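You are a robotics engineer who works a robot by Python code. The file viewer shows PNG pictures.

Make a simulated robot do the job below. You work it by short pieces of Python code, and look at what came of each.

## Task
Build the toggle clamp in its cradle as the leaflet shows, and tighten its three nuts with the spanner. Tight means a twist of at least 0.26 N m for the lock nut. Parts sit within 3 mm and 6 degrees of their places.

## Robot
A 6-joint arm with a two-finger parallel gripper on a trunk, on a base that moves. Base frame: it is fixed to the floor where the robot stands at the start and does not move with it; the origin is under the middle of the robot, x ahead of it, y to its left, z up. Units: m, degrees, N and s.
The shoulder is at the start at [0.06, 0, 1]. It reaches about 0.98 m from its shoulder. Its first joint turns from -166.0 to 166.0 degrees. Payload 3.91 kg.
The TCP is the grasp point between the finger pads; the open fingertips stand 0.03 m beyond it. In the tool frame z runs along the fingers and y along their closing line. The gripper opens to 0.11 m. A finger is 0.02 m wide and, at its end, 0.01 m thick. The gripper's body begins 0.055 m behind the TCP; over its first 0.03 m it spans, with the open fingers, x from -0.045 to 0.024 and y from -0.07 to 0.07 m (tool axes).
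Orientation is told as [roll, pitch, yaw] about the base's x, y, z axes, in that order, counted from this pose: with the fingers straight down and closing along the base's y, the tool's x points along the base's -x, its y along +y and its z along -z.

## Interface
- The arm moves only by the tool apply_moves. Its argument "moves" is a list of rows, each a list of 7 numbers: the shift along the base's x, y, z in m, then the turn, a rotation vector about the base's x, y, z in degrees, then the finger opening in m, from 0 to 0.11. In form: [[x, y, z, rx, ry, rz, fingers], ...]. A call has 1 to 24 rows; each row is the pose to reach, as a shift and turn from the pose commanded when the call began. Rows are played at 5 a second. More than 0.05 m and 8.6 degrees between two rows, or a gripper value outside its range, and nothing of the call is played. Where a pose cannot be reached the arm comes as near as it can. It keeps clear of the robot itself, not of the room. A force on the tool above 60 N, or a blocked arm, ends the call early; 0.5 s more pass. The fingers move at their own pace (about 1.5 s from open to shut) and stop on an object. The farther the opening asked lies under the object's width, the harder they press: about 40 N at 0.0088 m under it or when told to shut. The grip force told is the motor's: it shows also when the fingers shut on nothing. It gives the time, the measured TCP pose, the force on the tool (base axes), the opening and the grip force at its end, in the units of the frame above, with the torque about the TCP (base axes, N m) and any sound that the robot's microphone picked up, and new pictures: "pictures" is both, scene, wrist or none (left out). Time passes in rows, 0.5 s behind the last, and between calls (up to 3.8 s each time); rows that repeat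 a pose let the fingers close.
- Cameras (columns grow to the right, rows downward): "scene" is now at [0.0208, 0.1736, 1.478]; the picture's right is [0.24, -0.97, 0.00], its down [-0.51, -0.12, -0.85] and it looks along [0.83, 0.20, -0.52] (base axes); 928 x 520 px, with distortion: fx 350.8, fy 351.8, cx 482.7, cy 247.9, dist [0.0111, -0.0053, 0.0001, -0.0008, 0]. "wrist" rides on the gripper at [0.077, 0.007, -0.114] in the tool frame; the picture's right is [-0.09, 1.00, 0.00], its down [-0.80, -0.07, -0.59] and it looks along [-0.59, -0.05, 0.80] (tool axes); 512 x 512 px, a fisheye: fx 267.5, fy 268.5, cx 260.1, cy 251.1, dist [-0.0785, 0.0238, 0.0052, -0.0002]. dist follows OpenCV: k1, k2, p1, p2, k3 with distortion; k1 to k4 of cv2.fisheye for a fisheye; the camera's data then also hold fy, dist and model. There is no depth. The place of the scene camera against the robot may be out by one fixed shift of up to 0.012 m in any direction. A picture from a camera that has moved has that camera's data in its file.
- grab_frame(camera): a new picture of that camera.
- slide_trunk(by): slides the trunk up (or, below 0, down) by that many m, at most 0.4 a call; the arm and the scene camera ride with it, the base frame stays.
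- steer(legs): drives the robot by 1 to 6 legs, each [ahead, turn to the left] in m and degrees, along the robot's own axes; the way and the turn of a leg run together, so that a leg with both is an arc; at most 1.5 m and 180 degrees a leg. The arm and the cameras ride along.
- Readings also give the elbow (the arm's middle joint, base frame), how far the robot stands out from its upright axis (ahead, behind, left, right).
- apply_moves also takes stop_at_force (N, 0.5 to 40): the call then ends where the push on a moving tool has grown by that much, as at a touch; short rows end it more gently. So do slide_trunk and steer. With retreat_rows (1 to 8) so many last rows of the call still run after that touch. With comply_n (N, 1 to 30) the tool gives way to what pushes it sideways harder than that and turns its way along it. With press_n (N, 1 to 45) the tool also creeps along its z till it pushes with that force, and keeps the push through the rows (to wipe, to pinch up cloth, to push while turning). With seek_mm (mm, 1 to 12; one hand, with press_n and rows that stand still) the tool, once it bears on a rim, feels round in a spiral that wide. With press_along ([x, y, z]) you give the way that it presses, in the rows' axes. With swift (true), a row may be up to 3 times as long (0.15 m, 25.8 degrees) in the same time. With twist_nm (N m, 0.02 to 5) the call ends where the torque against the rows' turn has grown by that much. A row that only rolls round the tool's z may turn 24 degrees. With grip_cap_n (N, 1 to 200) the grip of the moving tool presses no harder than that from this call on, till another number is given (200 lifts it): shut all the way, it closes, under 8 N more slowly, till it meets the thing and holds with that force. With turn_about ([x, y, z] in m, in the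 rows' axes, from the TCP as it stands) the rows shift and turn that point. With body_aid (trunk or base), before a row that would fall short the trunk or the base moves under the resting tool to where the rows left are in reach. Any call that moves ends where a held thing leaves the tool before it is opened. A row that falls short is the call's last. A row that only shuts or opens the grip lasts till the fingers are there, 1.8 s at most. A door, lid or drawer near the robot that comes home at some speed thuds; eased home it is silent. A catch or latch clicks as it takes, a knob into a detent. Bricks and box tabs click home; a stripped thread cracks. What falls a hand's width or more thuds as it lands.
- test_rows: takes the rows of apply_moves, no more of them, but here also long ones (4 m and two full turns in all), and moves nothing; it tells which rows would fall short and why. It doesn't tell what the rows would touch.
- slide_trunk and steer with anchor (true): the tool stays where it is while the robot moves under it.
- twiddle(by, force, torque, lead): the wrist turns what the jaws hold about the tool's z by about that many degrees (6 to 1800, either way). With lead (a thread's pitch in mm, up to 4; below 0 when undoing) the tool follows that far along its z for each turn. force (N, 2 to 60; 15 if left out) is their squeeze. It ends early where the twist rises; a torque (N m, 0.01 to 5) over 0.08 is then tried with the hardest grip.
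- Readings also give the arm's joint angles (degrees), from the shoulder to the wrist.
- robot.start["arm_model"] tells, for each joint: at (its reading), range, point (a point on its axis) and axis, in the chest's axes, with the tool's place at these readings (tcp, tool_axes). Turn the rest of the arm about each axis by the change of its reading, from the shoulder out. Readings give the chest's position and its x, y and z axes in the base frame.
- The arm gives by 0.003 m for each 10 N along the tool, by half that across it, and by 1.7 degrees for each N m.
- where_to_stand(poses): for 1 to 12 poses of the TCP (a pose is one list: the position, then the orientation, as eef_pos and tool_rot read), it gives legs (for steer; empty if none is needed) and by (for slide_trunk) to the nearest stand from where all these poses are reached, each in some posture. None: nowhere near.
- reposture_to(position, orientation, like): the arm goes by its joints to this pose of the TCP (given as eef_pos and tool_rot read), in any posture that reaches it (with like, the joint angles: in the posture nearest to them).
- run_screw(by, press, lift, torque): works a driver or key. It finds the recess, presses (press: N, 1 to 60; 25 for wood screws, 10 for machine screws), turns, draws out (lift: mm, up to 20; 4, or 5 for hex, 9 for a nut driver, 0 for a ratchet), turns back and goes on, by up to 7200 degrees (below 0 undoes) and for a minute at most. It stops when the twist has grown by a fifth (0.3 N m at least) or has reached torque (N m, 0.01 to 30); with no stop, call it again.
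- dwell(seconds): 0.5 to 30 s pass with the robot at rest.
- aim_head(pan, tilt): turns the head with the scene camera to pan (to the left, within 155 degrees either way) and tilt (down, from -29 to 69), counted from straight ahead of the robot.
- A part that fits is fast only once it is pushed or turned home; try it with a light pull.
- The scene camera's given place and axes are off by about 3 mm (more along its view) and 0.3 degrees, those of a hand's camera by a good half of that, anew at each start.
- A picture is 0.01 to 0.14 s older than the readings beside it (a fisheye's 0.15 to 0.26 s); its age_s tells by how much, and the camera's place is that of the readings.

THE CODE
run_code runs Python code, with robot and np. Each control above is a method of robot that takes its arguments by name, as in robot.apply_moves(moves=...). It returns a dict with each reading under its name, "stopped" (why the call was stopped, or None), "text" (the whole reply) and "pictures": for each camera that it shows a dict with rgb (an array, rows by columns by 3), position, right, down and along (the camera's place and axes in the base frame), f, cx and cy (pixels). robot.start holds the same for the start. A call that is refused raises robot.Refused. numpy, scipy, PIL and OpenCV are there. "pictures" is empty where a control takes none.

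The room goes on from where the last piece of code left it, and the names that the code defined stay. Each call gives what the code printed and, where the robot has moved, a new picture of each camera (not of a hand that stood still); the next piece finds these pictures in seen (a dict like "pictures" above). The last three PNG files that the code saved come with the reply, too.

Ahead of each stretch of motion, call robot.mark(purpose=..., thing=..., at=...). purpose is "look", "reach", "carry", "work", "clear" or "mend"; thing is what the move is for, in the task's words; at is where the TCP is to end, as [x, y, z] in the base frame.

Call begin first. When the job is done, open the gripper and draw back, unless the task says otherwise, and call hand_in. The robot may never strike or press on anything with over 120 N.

Request:
begin()

```text
The code runs in /workdir/runs/start0.
t: 0.0
eef_pos: [0.3819, -0.1947, 1.121]
tool_rot: [0.0, 0.0, 0.1]
force: [0.0, -0.2, 0.3]
torque: [-0.02, 0.0, -0.01]
finger_gap: 0.1099
finger_force: 0.1
joint angles: [31.2, -3.6, 0.0, 111.1, 0.0, 72.5, -31.2]
elbow: [0.0705, -0.0052, 1.4021]
trunk travel left (down, up): [-0.425, 0.185]
robot x, y, heading: [-0.0028, 0.0061, 0.2]
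stands out: [0.436, 0.26, 0.263, 0.265]
chest position: [0.0002, 0.0011, 0.9995]
chest axes: [[1.0, 0.0, 0.0], [0.0, 1.0, 0.0], [0.0, 0.0, 1.0]]
head pan, tilt: [13.7, 31.4]
at 0 s; pictures: scene, wrist
```

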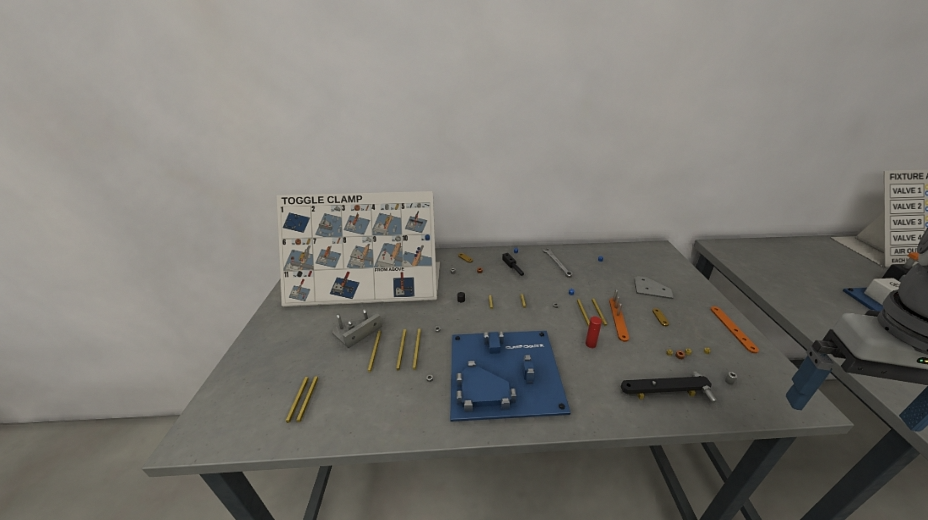

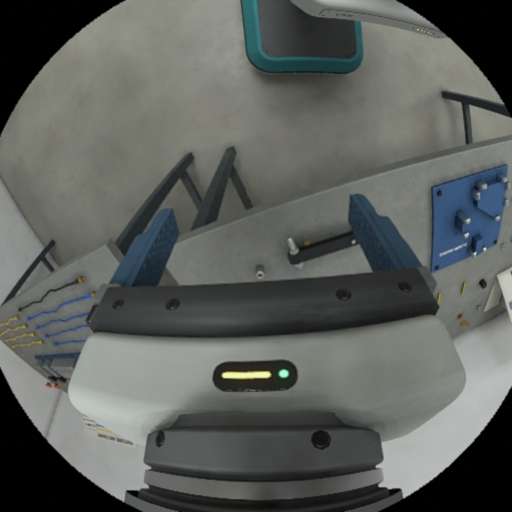

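```python
import os, cv2, json
from PIL import Image
print(os.getcwd())
s=robot.start
print({k:(v if k not in('pictures',) else None) for k,v in s.items()})
p=s['pictures']['scene']
print({k:v for k,v in p.items() if k!='rgb'})
print({k:v for k,v in s['pictures']['wrist'].items() if k!='rgb'})
def crop(img,x0,y0,x1,y1,sc,name):
    im=Image.fromarray(img[y0:y1,x0:x1]).resize((int((x1-x0)*sc),int((y1-y0)*sc)),Image.LANCZOS); im.save(name)
crop(p['rgb'],270,180,450,315,7,'a.png')
crop(p['rgb'],430,230,780,430,4,'b.png')
crop(p['rgb'],270,290,580,440,4,'c.png')
```

```text
/workdir/runs/start0
{'stopped': None, 'text': 't: 0.0\neef_pos: [0.3819, -0.1947, 1.121]\ntool_rot: [0.0, 0.0, 0.1]\nforce: [0.0, -0.2, 0.3]\ntorque: [-0.02, 0.0, -0.01]\nfinger_gap: 0.1099\nfinger_force: 0.1\njoint angles: [31.2, -3.6, 0.0, 111.1, 0.0, 72.5, -31.2]\nelbow: [0.0705, -0.0052, 1.4021]\ntrunk travel left (down, up): [-0.425, 0.185]\nrobot x, y, heading: [-0.0028, 0.0061, 0.2]\nstands out: [0.436, 0.26, 0.263, 0.265]\nchest position: [0.0002, 0.0011, 0.9995]\nchest axes: [[1.0, 0.0, 0.0], [0.0, 1.0, 0.0], [0.0, 0.0, 1.0]]\nhead pan, tilt: [13.7, 31.4]', 't': 0.0, 'eef_pos': [0.3819, -0.1947, 1.121], 'tool_rot': [0.0, 0.0, 0.1], 'force': [0.0, -0.2, 0.3], 'torque': [-0.02, 0.0, -0.01], 'finger_gap': 0.1099, 'finger_force': 0.1, 'joint angles': [31.2, -3.6, 0.0, 111.1, 0.0, 72.5, -31.2], 'elbow': [0.0705, -0.0052, 1.4021], 'trunk travel left (down, up)': [-0.425, 0.185], 'robot x, y, heading': [-0.0028, 0.0061, 0.2], 'stands out': [0.436, 0.26, 0.263, 0.265], 'chest position': [0.0002, 0.0011, 0.9995], 'chest axes': [[1.0, 0.0, 0.0], [0.0, 1.0, 0.0], [0.0, 0.0, 1.0]], 'head pan, tilt': [13.7, 31.4], 'pictures': None, 'arm_model': {'at': [31.24, -3.58, 0.0, 111.09, 0.0, 72.5, -31.24], 'range':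 [[-164.0, 164.0], [-84.0, 118.0], [0.0, 0.0], [2.0, 147.0], [-164.0, 164.0], [-115.0, 115.0], [-172.0, 172.0]], 'point': [[0.06, 0.0, -0.1598], [0.06, 0.0, 0.0002], [0.0536, 0.0039, 0.1199], [0.0708, -0.0066, 0.4017], [0.1771, -0.0711, 0.4022], [0.3823, -0.1955, 0.3265], [0.3823, -0.1955, 0.2565]], 'axis': [[0.0, 0.0, -1.0], [0.5186, 0.855, 0.0], [0.0, 0.0, 0.0], [0.5186, 0.855, 0.0], [0.8154, -0.4946, -0.3009], [0.5186, 0.855, 0.0], [-0.0001, 0.0, -1.0]], 'slides': [False, False, False, False, False, False, False], 'tcp': [0.3822, -0.1955, 0.1215], 'tool_axes': [[-1.0, -0.0001, 0.0001], [-0.0001, 1.0, 0.0], [-0.0001, 0.0, -1.0]]}}
{'position': array([0.0208, 0.1736, 1.478 ]), 'right': array([ 0.2365, -0.9716,  0.    ]), 'down': array([-0.5064, -0.1233, -0.8534]), 'along': array([ 0.8292,  0.2019, -0.5212]), 'f': 350.8, 'cx': 482.7, 'cy': 247.9, 'fy': 351.8, 'dist': array([ 0.0111, -0.0053,  0.0001, -0.0008,  0.    ]), 'model': 'radial', 'age_s': 0.087}
{'position': array([ 0.3057, -0.1882,  1.234 ]), 'right': array([0.0868, 0.9962, 0.    ]), 'down': array([ 0.8024, -0.07  ,  0.5927]), 'along': array([ 0.5904, -0.0515, -0.8054]), 'f': 267.5, 'cx': 260.1, 'cy': 251.1, 'fy': 268.5, 'dist': array([-0.0785,  0.0238,  0.0052, -0.0002]), 'model': 'fisheye', 'age_s': 0.193}
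at 0 s; pictures: a.png, b.png, c.png
```

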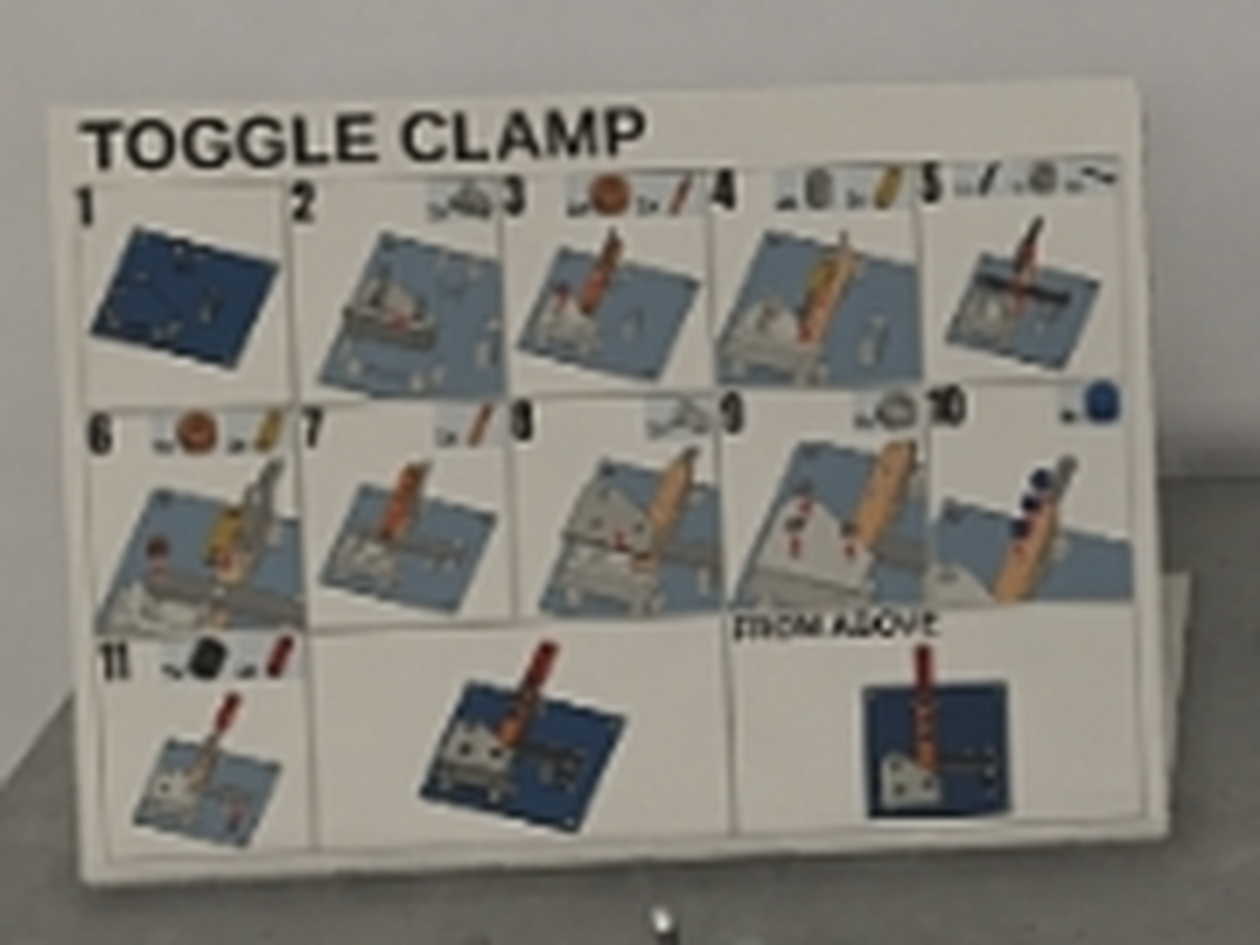

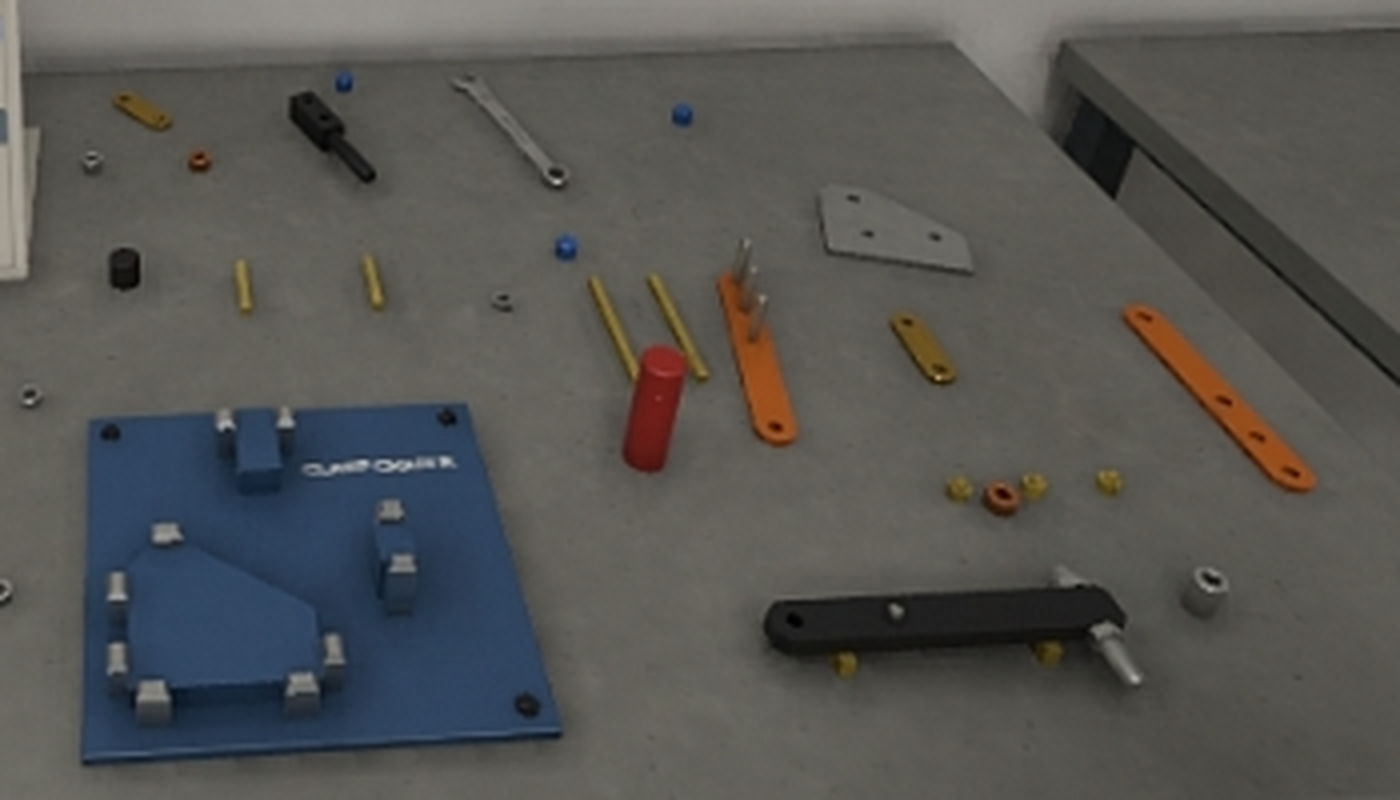

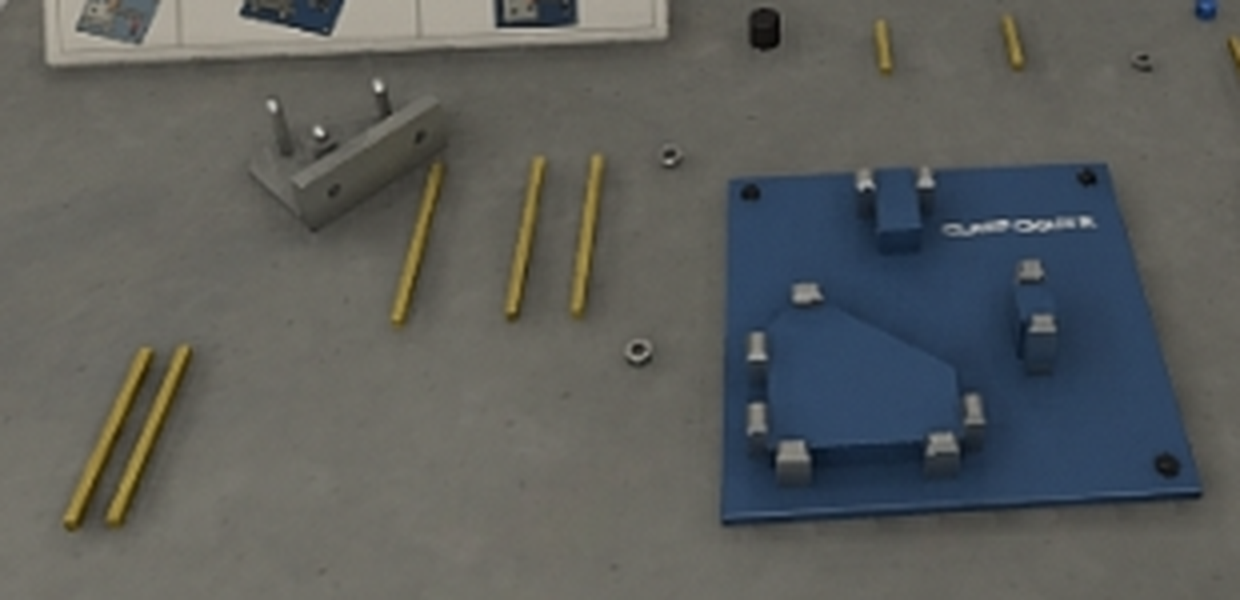

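```python
lib = r'''
import numpy as np, cv2
from PIL import Image, ImageDraw
from scipy.spatial.transform import Rotation as Rot
def camR(p):
    R=np.stack([p['right'],p['down'],p['along']],1).astype(float)
    u,s,vt=np.linalg.svd(R); return u@vt
def camK(p): return np.array([[p['f'],0,p['cx']],[0,p.get('fy',p['f']),p['cy']],[0,0,1.]])
def rays(p,uv):
    uv=np.asarray(uv,float).reshape(-1,2)
    if p['model']=='fisheye':
        x=(uv[:,0]-p['cx'])/p['f']; y=(uv[:,1]-p['cy'])/p['fy']
        td=np.hypot(x,y); k=p['dist']; t=td.copy()
        for _ in range(20):
            f=t*(1+k[0]*t**2+k[1]*t**4+k[2]*t**6+k[3]*t**8)-td
            df=1+3*k[0]*t**2+5*k[1]*t**4+7*k[2]*t**6+9*k[3]*t**8
            t-=f/df
        s=np.sin(t)/np.maximum(td,1e-9)
        d=np.stack([x*s,y*s,np.cos(t)],1)
    else:
        n=cv2.undistortPoints(uv.reshape(-1,1,2),camK(p),np.asarray(p['dist'],float)).reshape(-1,2)
        d=np.c_[n,np.ones(len(n))]; d/=np.linalg.norm(d,axis=1)[:,None]
    return d@camR(p).T
def proj(p,X):
    X=np.asarray(X,float); sh=X.shape[:-1]
    c=(X.reshape(-1,3)-p['position'])@camR(p)
    if p['model']=='fisheye':
        r=np.hypot(c[:,0],c[:,1]); t=np.arctan2(r,c[:,2]); k=p['dist']
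        td=t*(1+k[0]*t**2+k[1]*t**4+k[2]*t**6+k[3]*t**8)
        s=td/np.maximum(r,1e-12); x=c[:,0]*s; y=c[:,1]*s
    else:
        z=np.maximum(c[:,2],1e-3)
        a=c[:,0]/z; b=c[:,1]/z; r2=a*a+b*b; k1,k2,p1,p2,k3=p['dist']
        rad=1+k1*r2+k2*r2**2+k3*r2**3
        x=a*rad+2*p1*a*b+p2*(r2+2*a*a); y=b*rad+p1*(r2+2*b*b)+2*p2*a*b
    return np.stack([x*p['f']+p['cx'],y*p['fy']+p['cy']],1).reshape(sh+(2,))
def onz(p,uv,z):
    d=rays(p,uv); o=np.asarray(p['position'])
    r=o+d*((z-o[2])/d[:,2])[:,None]
    return r[0] if np.ndim(uv)==1 else r
def tri(obs):
    A=np.zeros((3,3)); b=np.zeros(3)
    for p,uv in obs:
        d=rays(p,uv)[0]; M=np.eye(3)-np.outer(d,d); A+=M; b+=M@p['position']
    X=np.linalg.solve(A,b)
    return X,[np.round(proj(p,X)-np.array(uv),1) for p,uv in obs]
def crop(p,x0,y0,x1,y1,sc,name,grid=0,gain=1.0,pts=None):
    img=p['rgb'] if isinstance(p,dict) else p
    a=np.clip(img[y0:y1,x0:x1].astype(float)*gain,0,255).astype(np.uint8)
    im=Image.fromarray(a).resize((int((x1-x0)*sc),int((y1-y0)*sc)),Image.BICUBIC)
    d=ImageDraw.Draw(im)
    if grid:
        for x in range((x0//grid+1)*grid,x1,grid):
            X=(x-x0+.5)*sc; d.line([(X,0),(X,8)],fill=(255,255,0)); d.text((X+2,8),str(x),fill=(255,255,0))
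            for y in range((y0//grid+1)*grid,y1,grid):
                Y=(y-y0+.5)*sc; d.ellipse([X-1,Y-1,X+1,Y+1],fill=(0,255,255))
        for y in range((y0//grid+1)*grid,y1,grid):
            Y=(y-y0+.5)*sc; d.line([(0,Y),(8,Y)],fill=(255,255,0)); d.text((10,Y-4),str(y),fill=(255,255,0))
    if pts is not None:
        for u,v in np.asarray(pts).reshape(-1,2):
            X=(u-x0+.5)*sc; Y=(v-y0+.5)*sc; d.ellipse([X-1.2,Y-1.2,X+1.2,Y+1.2],fill=(255,0,255))
    if name: im.save(name)
    return im
def ortho(p,xr,yr,z,res,name=None,grid=0.01,gain=1.0,pts=None):
    # top view: picture up = +x, picture left = +y
    xs=np.arange(xr[1],xr[0],-res); ys=np.arange(yr[1],yr[0],-res)
    Y,X=np.meshgrid(ys,xs); P=np.stack([X,Y,np.full_like(X,z)],-1)
    uv=proj(p,P).astype(np.float32)
    a=cv2.remap(p['rgb'],uv[...,0],uv[...,1],cv2.INTER_CUBIC)
    a=np.clip(a.astype(float)*gain,0,255).astype(np.uint8)
    im=Image.fromarray(a); d=ImageDraw.Draw(im)
    if grid:
        gx=np.arange(np.ceil(xr[0]/grid-1e-6),np.floor(xr[1]/grid+1e-6)+1)*grid
        gy=np.arange(np.ceil(yr[0]/grid-1e-6),np.floor(yr[1]/grid+1e-6)+1)*grid
        for x in gx:
            V=(xr[1]-x)/res; d.text((2,V-5),'%.0f'%(x*1000),fill=(255,255,0))
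            for y in gy:
                U=(yr[1]-y)/res; d.ellipse([U-1,V-1,U+1,V+1],fill=(0,255,255))
        for y in gy: d.text(((yr[1]-y)/res-9,2),'%.0f'%(y*1000),fill=(255,255,0))
    if pts is not None:
        for q in np.asarray(pts):
            U=(yr[1]-q[1])/res; V=(xr[1]-q[0])/res; d.ellipse([U-1.2,V-1.2,U+1.2,V+1.2],fill=(255,0,255))
    if name: im.save(name)
    return im
def avg(cam,n=6):
    fs=[robot.grab_frame(camera=cam)['pictures'][cam] for _ in range(n)]
    p=dict(fs[-1]); p['rgb']=np.round(np.mean([f['rgb'].astype(float) for f in fs],0)).astype(np.uint8); return p
np.set_printoptions(precision=4,suppress=True,linewidth=160)
'''
open('lib.py','w').write(lib); exec(lib)
r=robot.grab_frame(camera='scene'); print(r.keys(), r['text'])
S0=avg('scene',8); W0=avg('wrist',8)
crop(W0,230,150,512,340,4.5,'a.png',grid=20)
crop(S0,430,230,780,430,4,'b.png',grid=20)
crop(S0,270,180,450,315,7,'c.png')
```

```text
dict_keys(['stopped', 'text', 'taken', 'pictures']) taken
at 0 s; pictures: a.png, b.png, c.png
```

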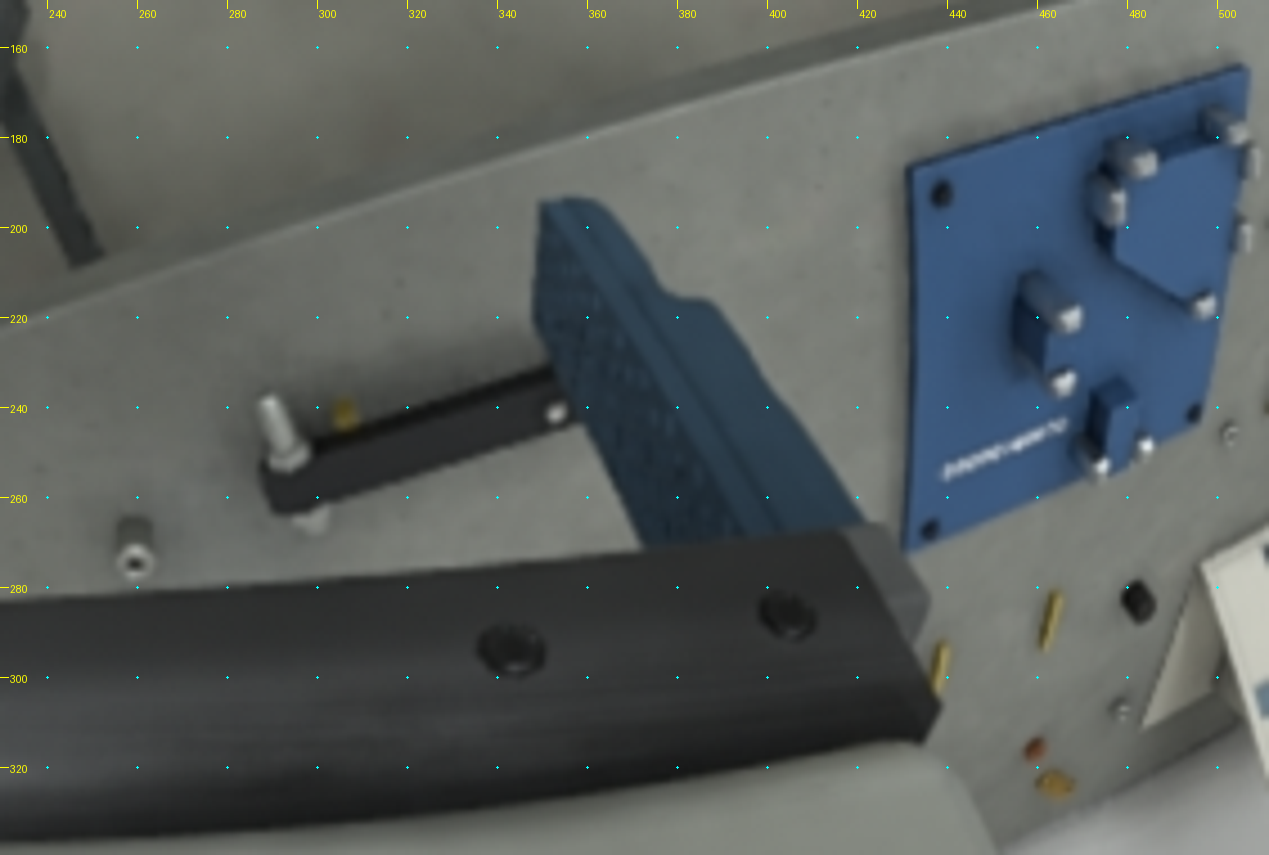

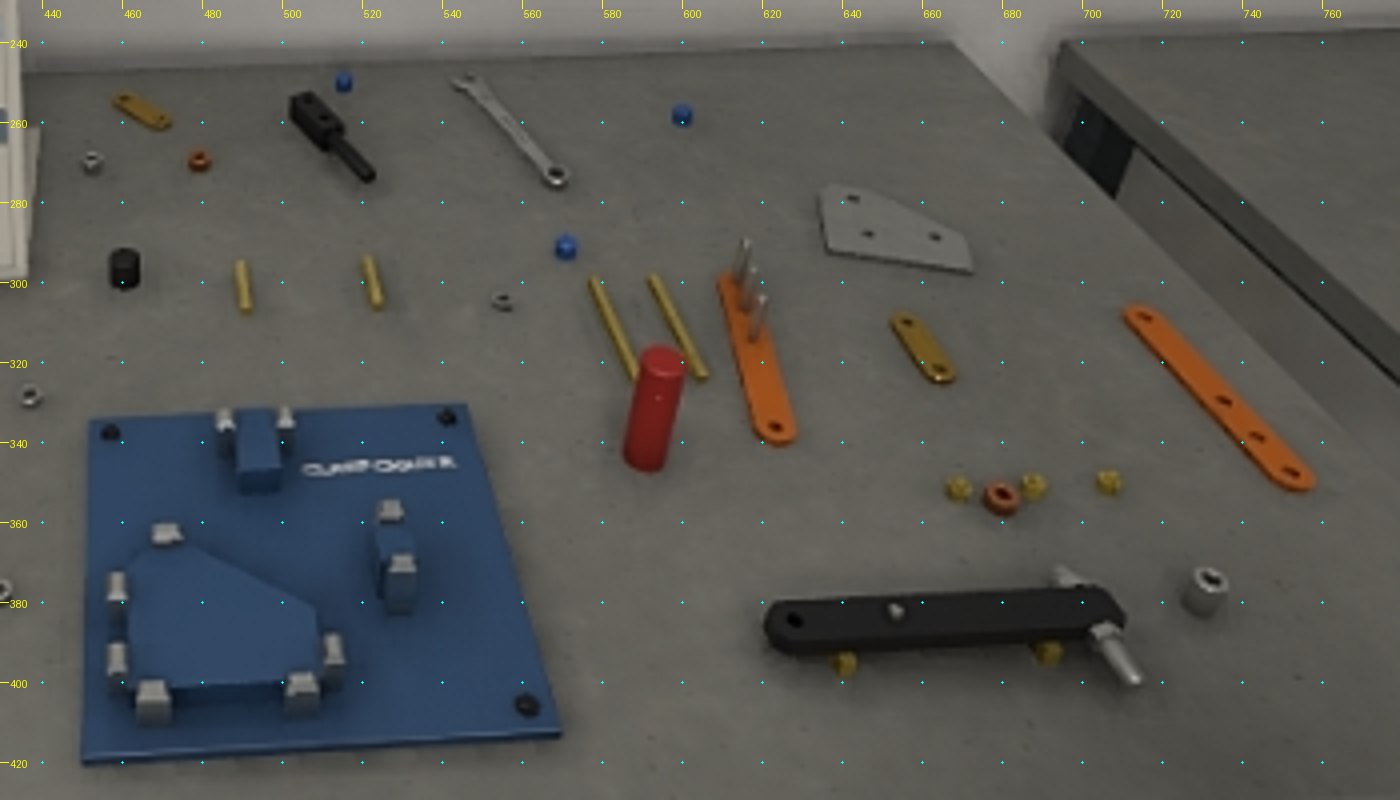

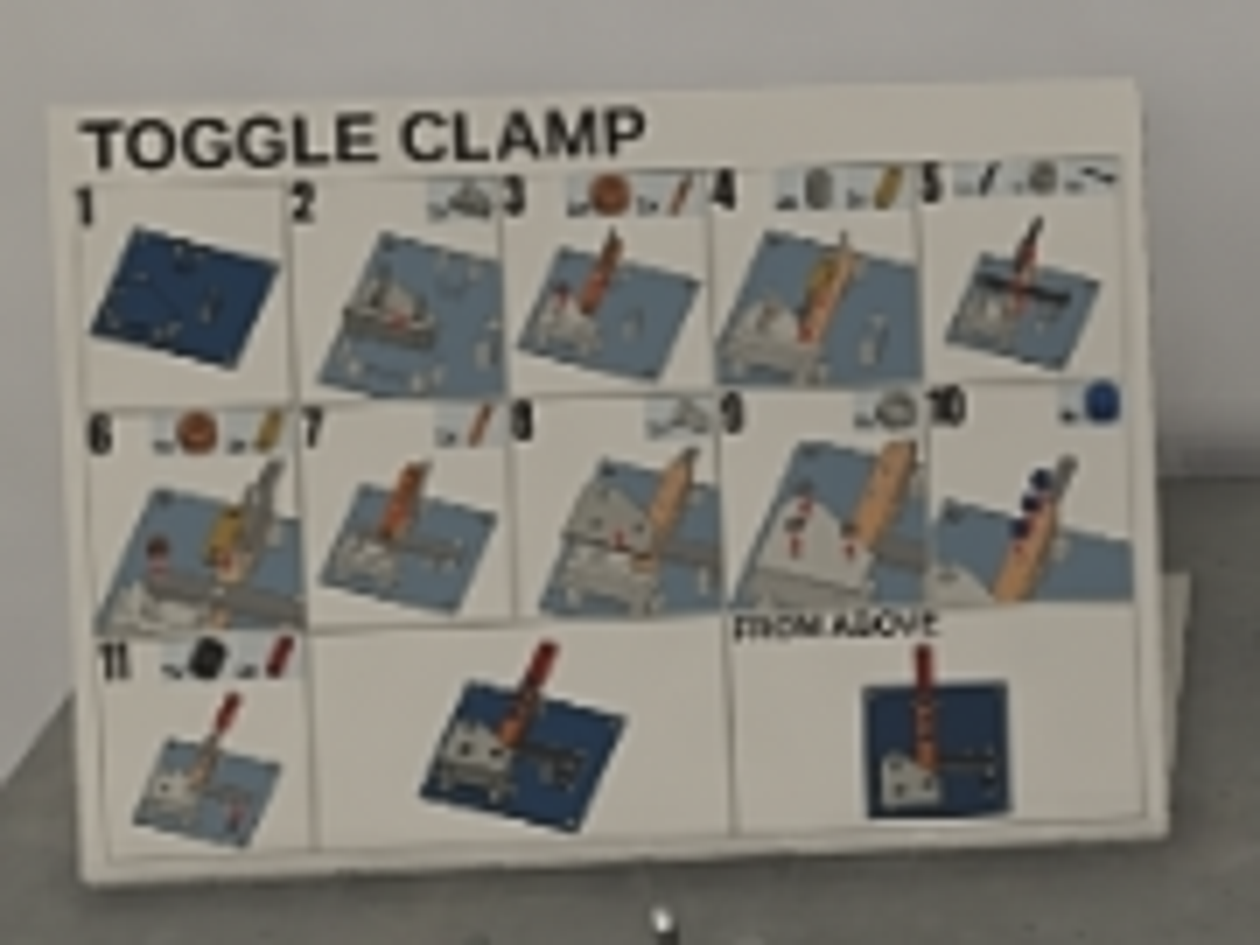

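```python
for n,a,b in [('screw nr',(561.2,405.5),(438.7,192.5)),('screw fr',(541.3,333.5),(436.3,267)),('screw fl',(457,337.5),(494.8,241.2)),('spacer top',(732,374),(259.5,274.7)),('nut',(437,328.3),(503,246)),('washer',(479.2,269.5),(459.5,315.7)),('pin',(653.5,382),(353,241.2))]:
    print(n,*tri([(S0,a),(W0,b)]))
```

```text
screw nr [0.4752 0.1256 0.8566] [array([-0.2, -1.4]), array([-0.4, -1.3])]
screw fr [0.6595 0.1819 0.8563] [array([ 0.1, -0.8]), array([-0.1, -0.8])]
screw fl [0.6001 0.378  0.8559] [array([ 0.1, -1.2]), array([-0.2, -1.1])]
spacer top [ 0.6233 -0.2173  0.87  ] [array([-0.1, -0.7]), array([-0.2, -0.7])]
nut [0.6217 0.437  0.8522] [array([ 0.2, -1.2]), array([-0.2, -1.1])]
washer [0.8946 0.3973 0.8495] [array([ 0.1, -0.4]), array([-0. , -0.3])]
pin [ 0.559  -0.0524  0.8755] [array([-0.2, -1.1]), array([-0.3, -1.2])]
at 0 s; pictures: none, as the robot has not moved
```

```python
ortho(S0,(0.25,1.15),(-0.45,1.0),0.85,0.001,'a.png',grid=0.05,gain=1.4)
for uv in [(281.5,306),(437,299)]: print(onz(S0,uv,0.85))
for uv in [(143,469),(853,425),(668,240),(693,240)]: print(onz(S0,uv,0.85))
```

```text
[0.6007 0.8725 0.85  ]
[0.7265 0.4758 0.85  ]
[0.1913 0.8043 0.85  ]
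[ 0.5662 -0.4105  0.85  ]
[ 1.2283 -0.2115  0.85  ]
[ 1.2493 -0.2977  0.85  ]
at 0 s; pictures: a.png
```

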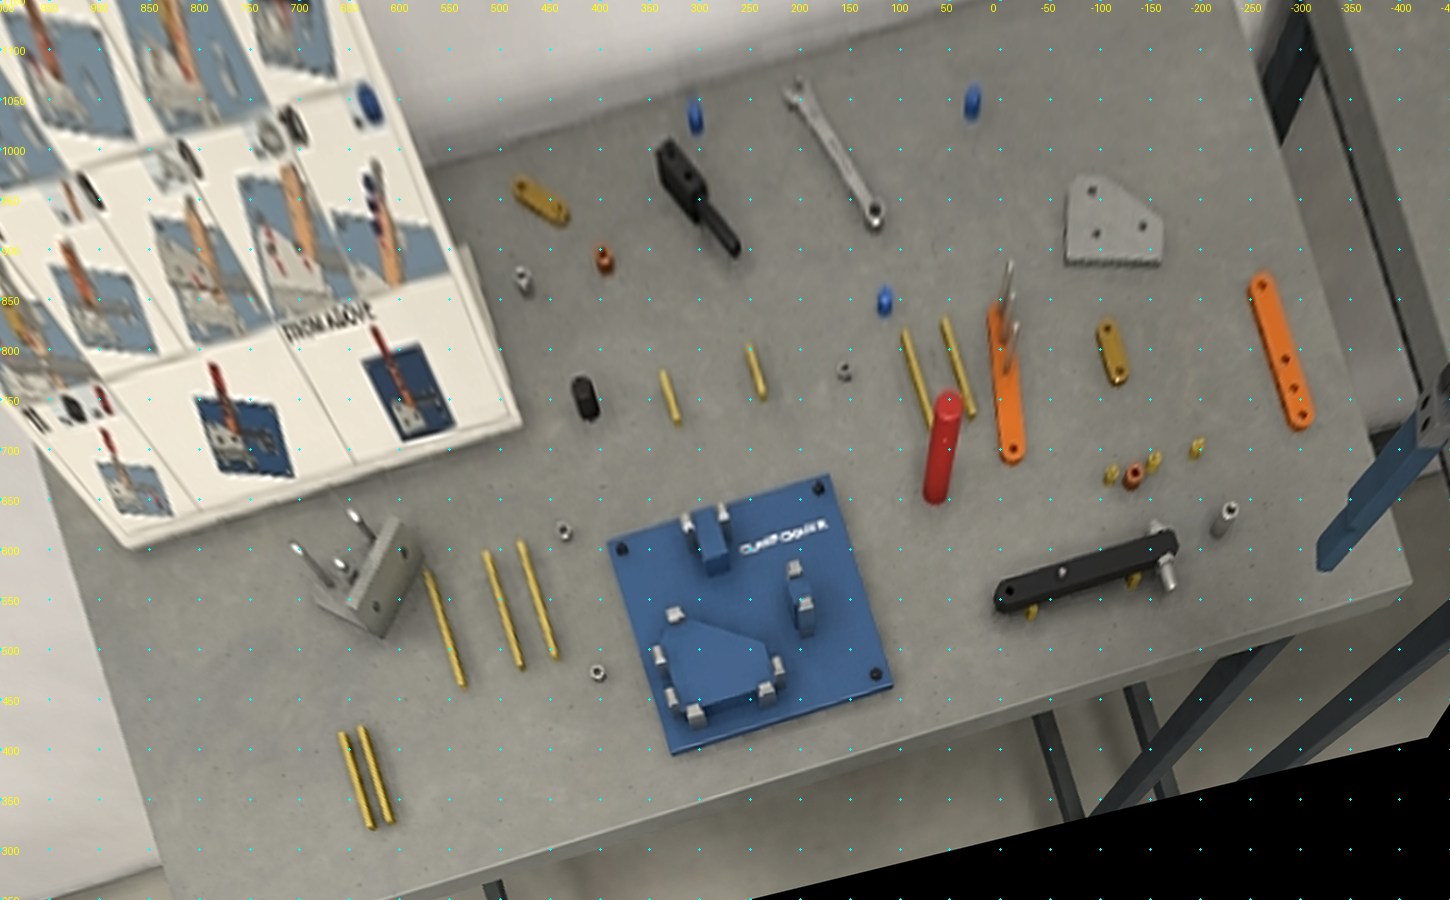

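```python
crop(W0,150,0,512,260,3.5,'a.png',grid=20,gain=1.3)
crop(S0,100,380,928,520,1.7,'b.png',grid=40,gain=1.5)
for z in (0.2,0.3): print(z,onz(W0,[(255,68),(300,72),(358,68)],z))
for z in (0.8,0.85,0.9,1.0): print(z,onz(W0,[(295,3),(320,16),(380,24),(440,37)],z))
P=[[1.035,0.303,0.88,0,0,17],[1.045,0.027,0.88,0,0,17],[0.8,-0.28,0.88,0,0,17],[0.58,0.63,0.88,0,0,17],[0.47,0.28,0.92,0,0,17]]
print(robot.where_to_stand(poses=P)['text'])
print(robot.where_to_stand(poses=P[2:])['text'])
print(robot.where_to_stand(poses=P[:2])['text'])
```

```text
0.2 [[ 0.2313 -0.2006  0.2   ]
 [ 0.2565 -0.0351  0.2   ]
 [ 0.2266  0.1976  0.2   ]]
0.3 [[ 0.2385 -0.1994  0.3   ]
 [ 0.2613 -0.0499  0.3   ]
 [ 0.2342  0.1603  0.3   ]]
0.8 [[ 0.1563 -0.1211  0.8   ]
 [ 0.1802 -0.0835  0.8   ]
 [ 0.1815  0.0202  0.8   ]
 [ 0.1767  0.1483  0.8   ]]
0.85 [[ 0.1735 -0.1288  0.85  ]
 [ 0.1947 -0.0956  0.85  ]
 [ 0.1958 -0.0038  0.85  ]
 [ 0.1916  0.1096  0.85  ]]
0.9 [[ 0.1907 -0.1365  0.9   ]
 [ 0.2091 -0.1076  0.9   ]
 [ 0.2101 -0.0278  0.9   ]
 [ 0.2065  0.0708  0.9   ]]
1.0 [[ 0.2251 -0.152   1.    ]
 [ 0.2381 -0.1318  1.    ]
 [ 0.2387 -0.0758  1.    ]
 [ 0.2362 -0.0067  1.    ]]
legs: [[0.0, 9.5], [0.4562, 0.0], [0.0, 5.5]]
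by: -0.1
legs: [[0.0, 14.0], [0.3092, 0.0], [0.0, -14.0]]
by: -0.1
legs: [[0.0, 9.5], [0.4562, 0.0], [0.0, 5.5]]
by: -0.1
at 0 s; pictures: scene, wrist, a.png, b.png
```

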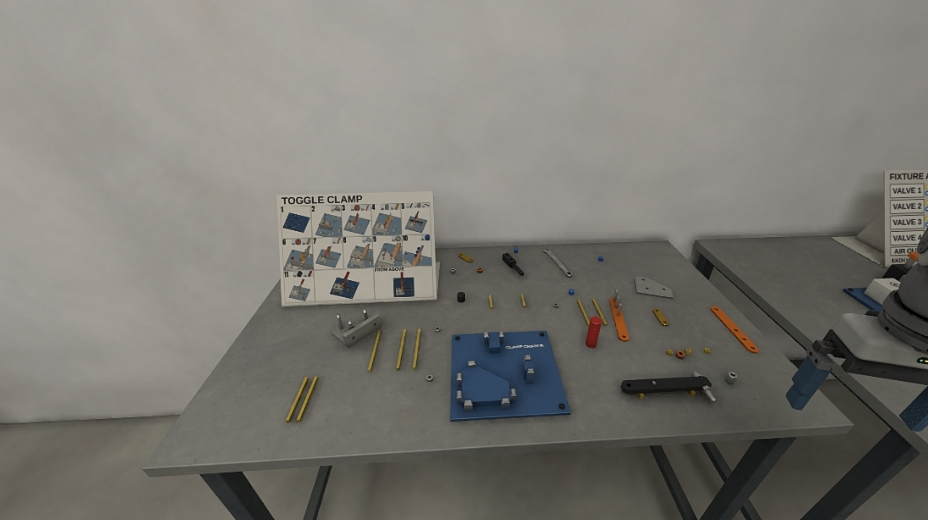

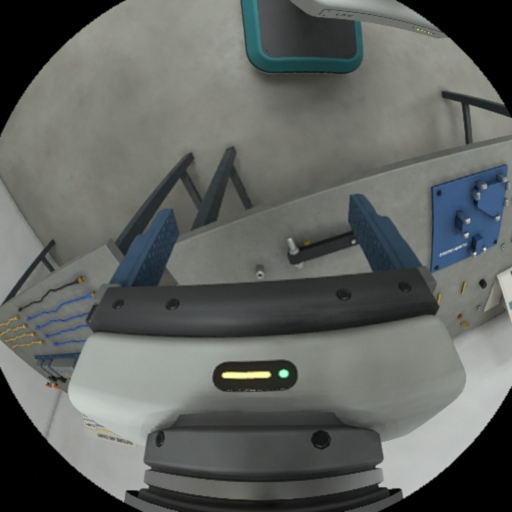

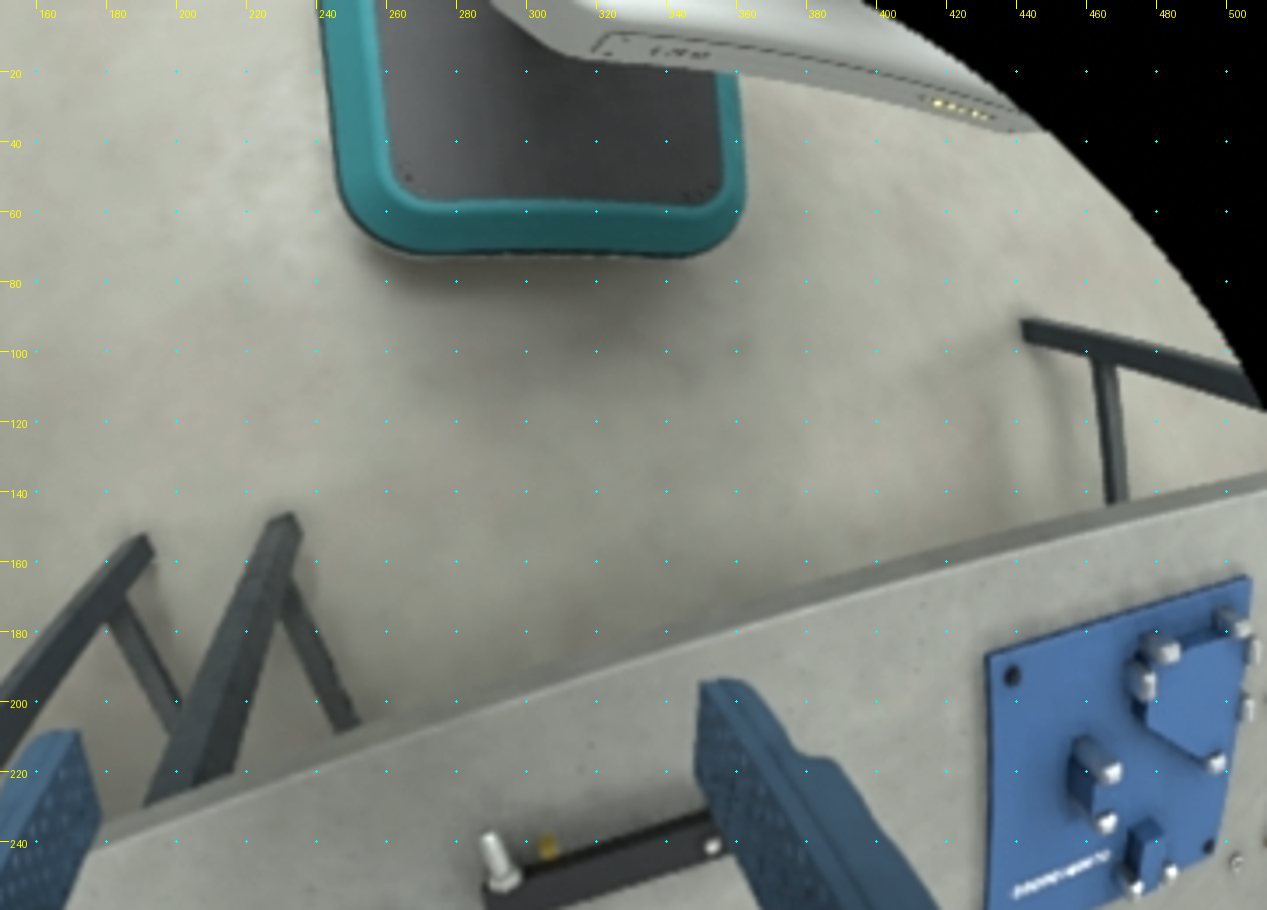

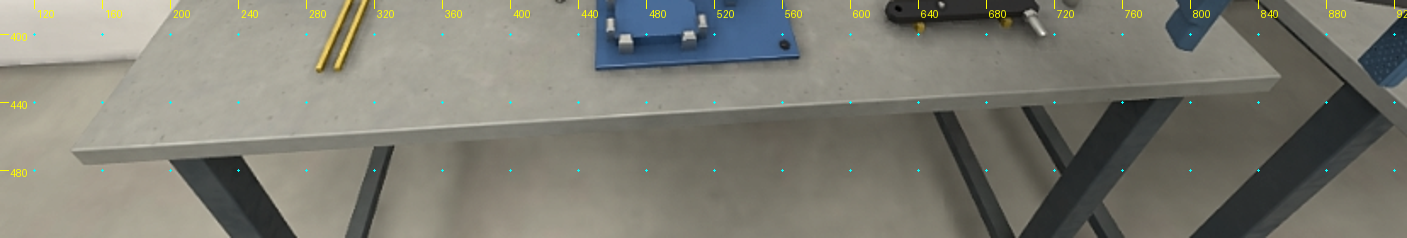

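```python
robot.mark(purpose="look",thing="the table and the cradle",at=[0.382,-0.195,1.121])
r=robot.aim_head(pan=-8,tilt=52); print(r['text'])
S1=avg('scene',6)
print({k:v for k,v in S1.items() if k!='rgb'})
crop(S1,300,260,928,520,2.2,'a.png',grid=40,gain=1.2)
```

```text
t: 1.2
eef_pos: [0.3819, -0.1947, 1.121]
tool_rot: [0.0, 0.0, 0.1]
force: [0.3, 0.1, 0.0]
torque: [-0.02, 0.0, 0.0]
finger_gap: 0.1099
finger_force: 0.1
joint angles: [31.2, -3.6, 0.0, 111.1, 0.0, 72.5, -31.2]
elbow: [0.0705, -0.0052, 1.4021]
trunk travel left (down, up): [-0.425, 0.185]
robot x, y, heading: [-0.0028, 0.0061, 0.2]
stands out: [0.436, 0.26, 0.263, 0.266]
chest position: [0.0002, 0.0011, 0.9995]
chest axes: [[1.0, 0.0, 0.0], [0.0, 1.0, 0.0], [0.0, 0.0, 1.0]]
head pan, tilt: [-8.0, 52.0]
{'position': array([0.0053, 0.1384, 1.4449]), 'right': array([-0.1398, -0.9902,  0.    ]), 'down': array([-0.78  ,  0.1101, -0.616 ]), 'along': array([ 0.6099, -0.0861, -0.7878]), 'f': 350.8, 'cx': 482.7, 'cy': 247.9, 'fy': 351.8, 'dist': array([ 0.0111, -0.0053,  0.0001, -0.0008,  0.    ]), 'model': 'radial', 'age_s': 0.067}
at 1 s; pictures: scene, wrist, a.png
```

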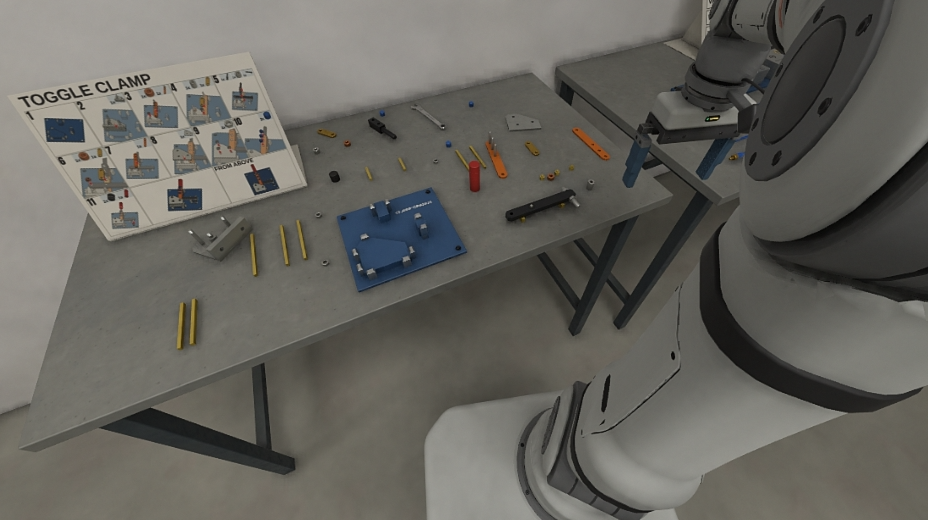

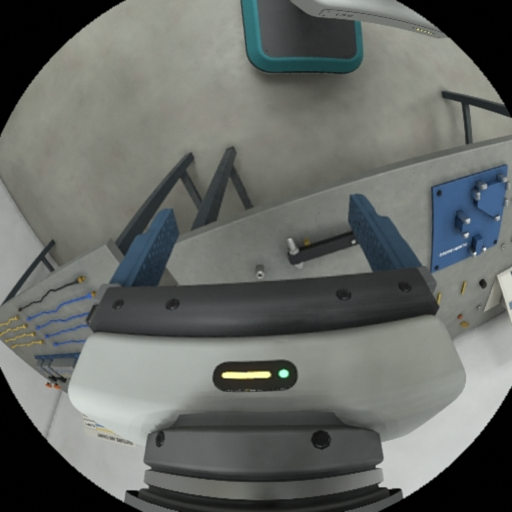

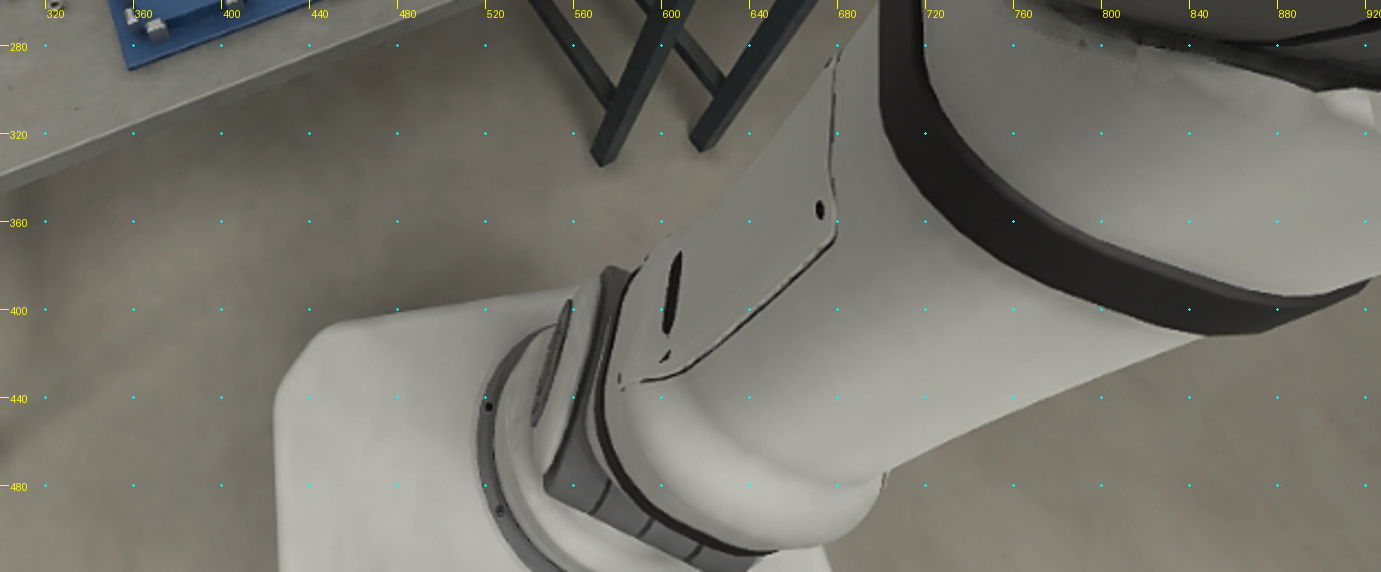

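```python
for z in (0.80,0.83): print(z,onz(S1,[(447,407),(500,398),(555,390),(425,440),(427,510)],z))
lib2=r'''
AM=robot.start['arm_model']
_at=np.array(AM['at']); _pt=np.array(AM['point']); _ax=np.array(AM['axis'],float)
_rng=np.array(AM['range']); _J=[0,1,3,4,5,6]
R0=np.diag([-1.,1,-1])
def rpy2R(r): return Rot.from_euler('xyz',r,degrees=True).as_matrix()@R0
def R2rpy(R): return Rot.from_matrix(R@R0.T).as_euler('xyz',degrees=True)
def fk(q,full=False):
    R=np.eye(3); t=np.zeros(3); P=[]
    for j in _J:
        P.append(R@_pt[j]+t)
        a=_ax[j]/np.linalg.norm(_ax[j]); Rj=Rot.from_rotvec(a*np.radians(q[j]-_at[j])).as_matrix()
        t=R@(_pt[j]-Rj@_pt[j])+t; R=R@Rj
    out=(R@np.array(AM['tcp'])+t, R@np.array(AM['tool_axes']).T)
    return out+(np.array(P),) if full else out
from scipy.optimize import least_squares
def ik(pos,R,q0,cp,cR):
    p=cR.T@(np.array(pos)-cp); Rl=cR.T@R
    def f(x):
        q=np.zeros(7); q[_J]=x; a,b=fk(q)
        return np.r_[a-p,0.2*Rot.from_matrix(b@Rl.T).as_rotvec()]
    lo=_rng[_J,0]; hi=_rng[_J,1]
    s=least_squares(f,np.clip(np.array(q0,float)[_J],lo+1e-3,hi-1e-3),bounds=(lo,hi),x_scale=50)
    q=np.zeros(7); q[_J]=s.x; return q,np.linalg.norm(s.fun)
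def Rz(a): return Rot.from_euler('z',a,degrees=True).as_matrix()
'''
open('lib2.py','w').write(lib2); exec(lib2)
th=17.2; n=np.array([np.cos(np.radians(th)),np.sin(np.radians(th)),0])
parts={'cap1':(1.030,0.303),'cap2':(1.04,0.027),'cap3':(0.845,0.115),'orange':(0.8,-0.28),'base':(0.58,0.63),'link':(0.95,0.46),'core':(0.965,0.315),'spanner':(0.99,0.165),'stud':(0.47,0.29),'arm':(0.575,-0.08),'spindle':(0.51,0.16)}
for d,zc in [(0.19,1.0),(0.19,1.1),(0.21,1.05)]:
    print(d,zc)
    for k,v in parts.items():
        q,e=ik([v[0],v[1],0.885],rpy2R([0,0,th]),[0,30,0,80,0,70,0],n*d+[0,0,zc],Rz(th)); print('  ',k,np.round(q),round(e,4))
```

```text
0.8 [[ 0.17    0.1771  0.8   ]
 [ 0.1716  0.0843  0.8   ]
 [ 0.1713 -0.0145  0.8   ]
 [ 0.1249  0.2164  0.8   ]
 [ 0.0332  0.2169  0.8   ]]
0.83 [[ 0.1624  0.1753  0.83  ]
 [ 0.1639  0.0868  0.83  ]
 [ 0.1636 -0.0073  0.83  ]
 [ 0.1194  0.2128  0.83  ]
 [ 0.0319  0.2133  0.83  ]]
0.19 1.0
   cap1 [ 1. 78.  0. 11.  0. 83. -1.] 0.0384
   cap2 [ 21.  78.   0.  11.   0.  86. -21.] 0.0237
   cap3 [ 13.  40.   0.  86.   0.  53. -13.] 0.0
   orange [ 49.  48.   0.  71.   0.  60. -49.] 0.0
   base [-41.  46.   0.  75.   0.  59.  41.] 0.0
   link [-11.  78.   0.  11.   0.  85.  11.] 0.0284
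   core [-1. 73.  0. 22.  0. 85.  1.] 0.0
   spanner [ 10.  68.   0.  31.   0.  81. -10.] 0.0
   stud [-26.   9.   0. 141.   0.  30.  26.] 0.0
   arm [ 42.  14.   0. 132.   0.  33. -42.] 0.0
   spindle [ -0.   5.   0. 146.   0.  29.   0.] 0.0
0.19 1.1
   cap1 [ 1. 85.  0. 11.  0. 76. -1.] 0.0351
   cap2 [ 21.  85.   0.  11.   0.  79. -21.] 0.0203
   cap3 [ 13.  49.   0.  88.   0.  43. -13.] 0.0
   orange [ 49.  56.   0.  73.   0.  51. -49.] 0.0
   base [-41.  54.   0.  76.   0.  49.  41.] 0.0
   link [-11.  85.   0.  11.   0.  78.  11.] 0.0249
   core [-1. 77.  0. 28.  0. 75.  1.] 0.0
   spanner [ 10.  74.   0.  35.   0.  71. -10.] 0.0
   stud [-26.  25.   0. 143.   0.  11.  26.] 0.0
   arm [ 42.  29.   0. 134.   0.  17. -42.] 0.0
   spindle [ -0.  24.   0. 147.   0.  10.   0.] 0.0054
0.21 1.05
   cap1 [ 1. 82.  0. 11.  0. 83. -1.] 0.0217
   cap2 [ 21.  82.   0.  11.   0.  85. -21.] 0.0079
   cap3 [ 14.  42.   0.  92.   0.  46. -14.] 0.0
   orange [ 51.  50.   0.  76.   0.  54. -51.] 0.0
   base [-42.  48.   0.  80.   0.  52.  42.] 0.0
   link [-12.  82.   0.  11.   0.  85.  12.] 0.0119
   core [-1. 67.  0. 42.  0. 71.  1.] 0.0
   spanner [ 11.  65.   0.  46.   0.  69. -11.] 0.0
   stud [-28.  15.   0. 146.   0.  19.  28.] 0.0
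   arm [ 44.  20.   0. 136.   0.  24. -44.] 0.0
   spindle [ -0.  14.   0. 147.   0.  23.   0.] 0.0176
at 1 s; pictures: none, as the robot has not moved
```

```python
robot.mark(purpose="reach",thing="the stand at the table before the cradle",at=[0.613,-0.014,1.121])
r=robot.steer(legs=[[0,17.0],[0.20,0]]); print(r['text'])
S2=avg('scene',6); W2=avg('wrist',6)
print({k:v for k,v in S2.items() if k!='rgb'})
```

```text
t: 4.2
eef_pos: [0.6148, -0.016, 1.1208]
tool_rot: [0.0, 0.1, 17.0]
force: [0.0, -0.1, -0.1]
torque: [0.0, 0.01, -0.03]
finger_gap: 0.1099
finger_force: 0.1
joint angles: [31.3, -3.6, 0.0, 111.1, 0.0, 72.5, -31.3]
elbow: [0.26, 0.0708, 1.4013]
trunk travel left (down, up): [-0.425, 0.185]
robot x, y, heading: [0.1917, 0.0583, 17.3]
stands out: [0.436, 0.26, 0.263, 0.265]
chest position: [0.1917, 0.0587, 1.0003]
chest axes: [[0.9562, 0.2929, -0.0006], [-0.2929, 0.9562, 0.0], [0.0006, 0.0002, 1.0]]
head pan, tilt: [-8.0, 52.0]
{'position': array([0.1561, 0.1929, 1.4448]), 'right': array([ 0.1561, -0.9877,  0.0001]), 'down': array([-0.7785, -0.1231, -0.6155]), 'along': array([ 0.6079,  0.096 , -0.7882]), 'f': 350.8, 'cx': 482.7, 'cy': 247.9, 'fy': 351.8, 'dist': array([ 0.0111, -0.0053,  0.0001, -0.0008,  0.    ]), 'model': 'radial', 'age_s': 0.095}
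at 4 s; pictures: scene, wrist
```

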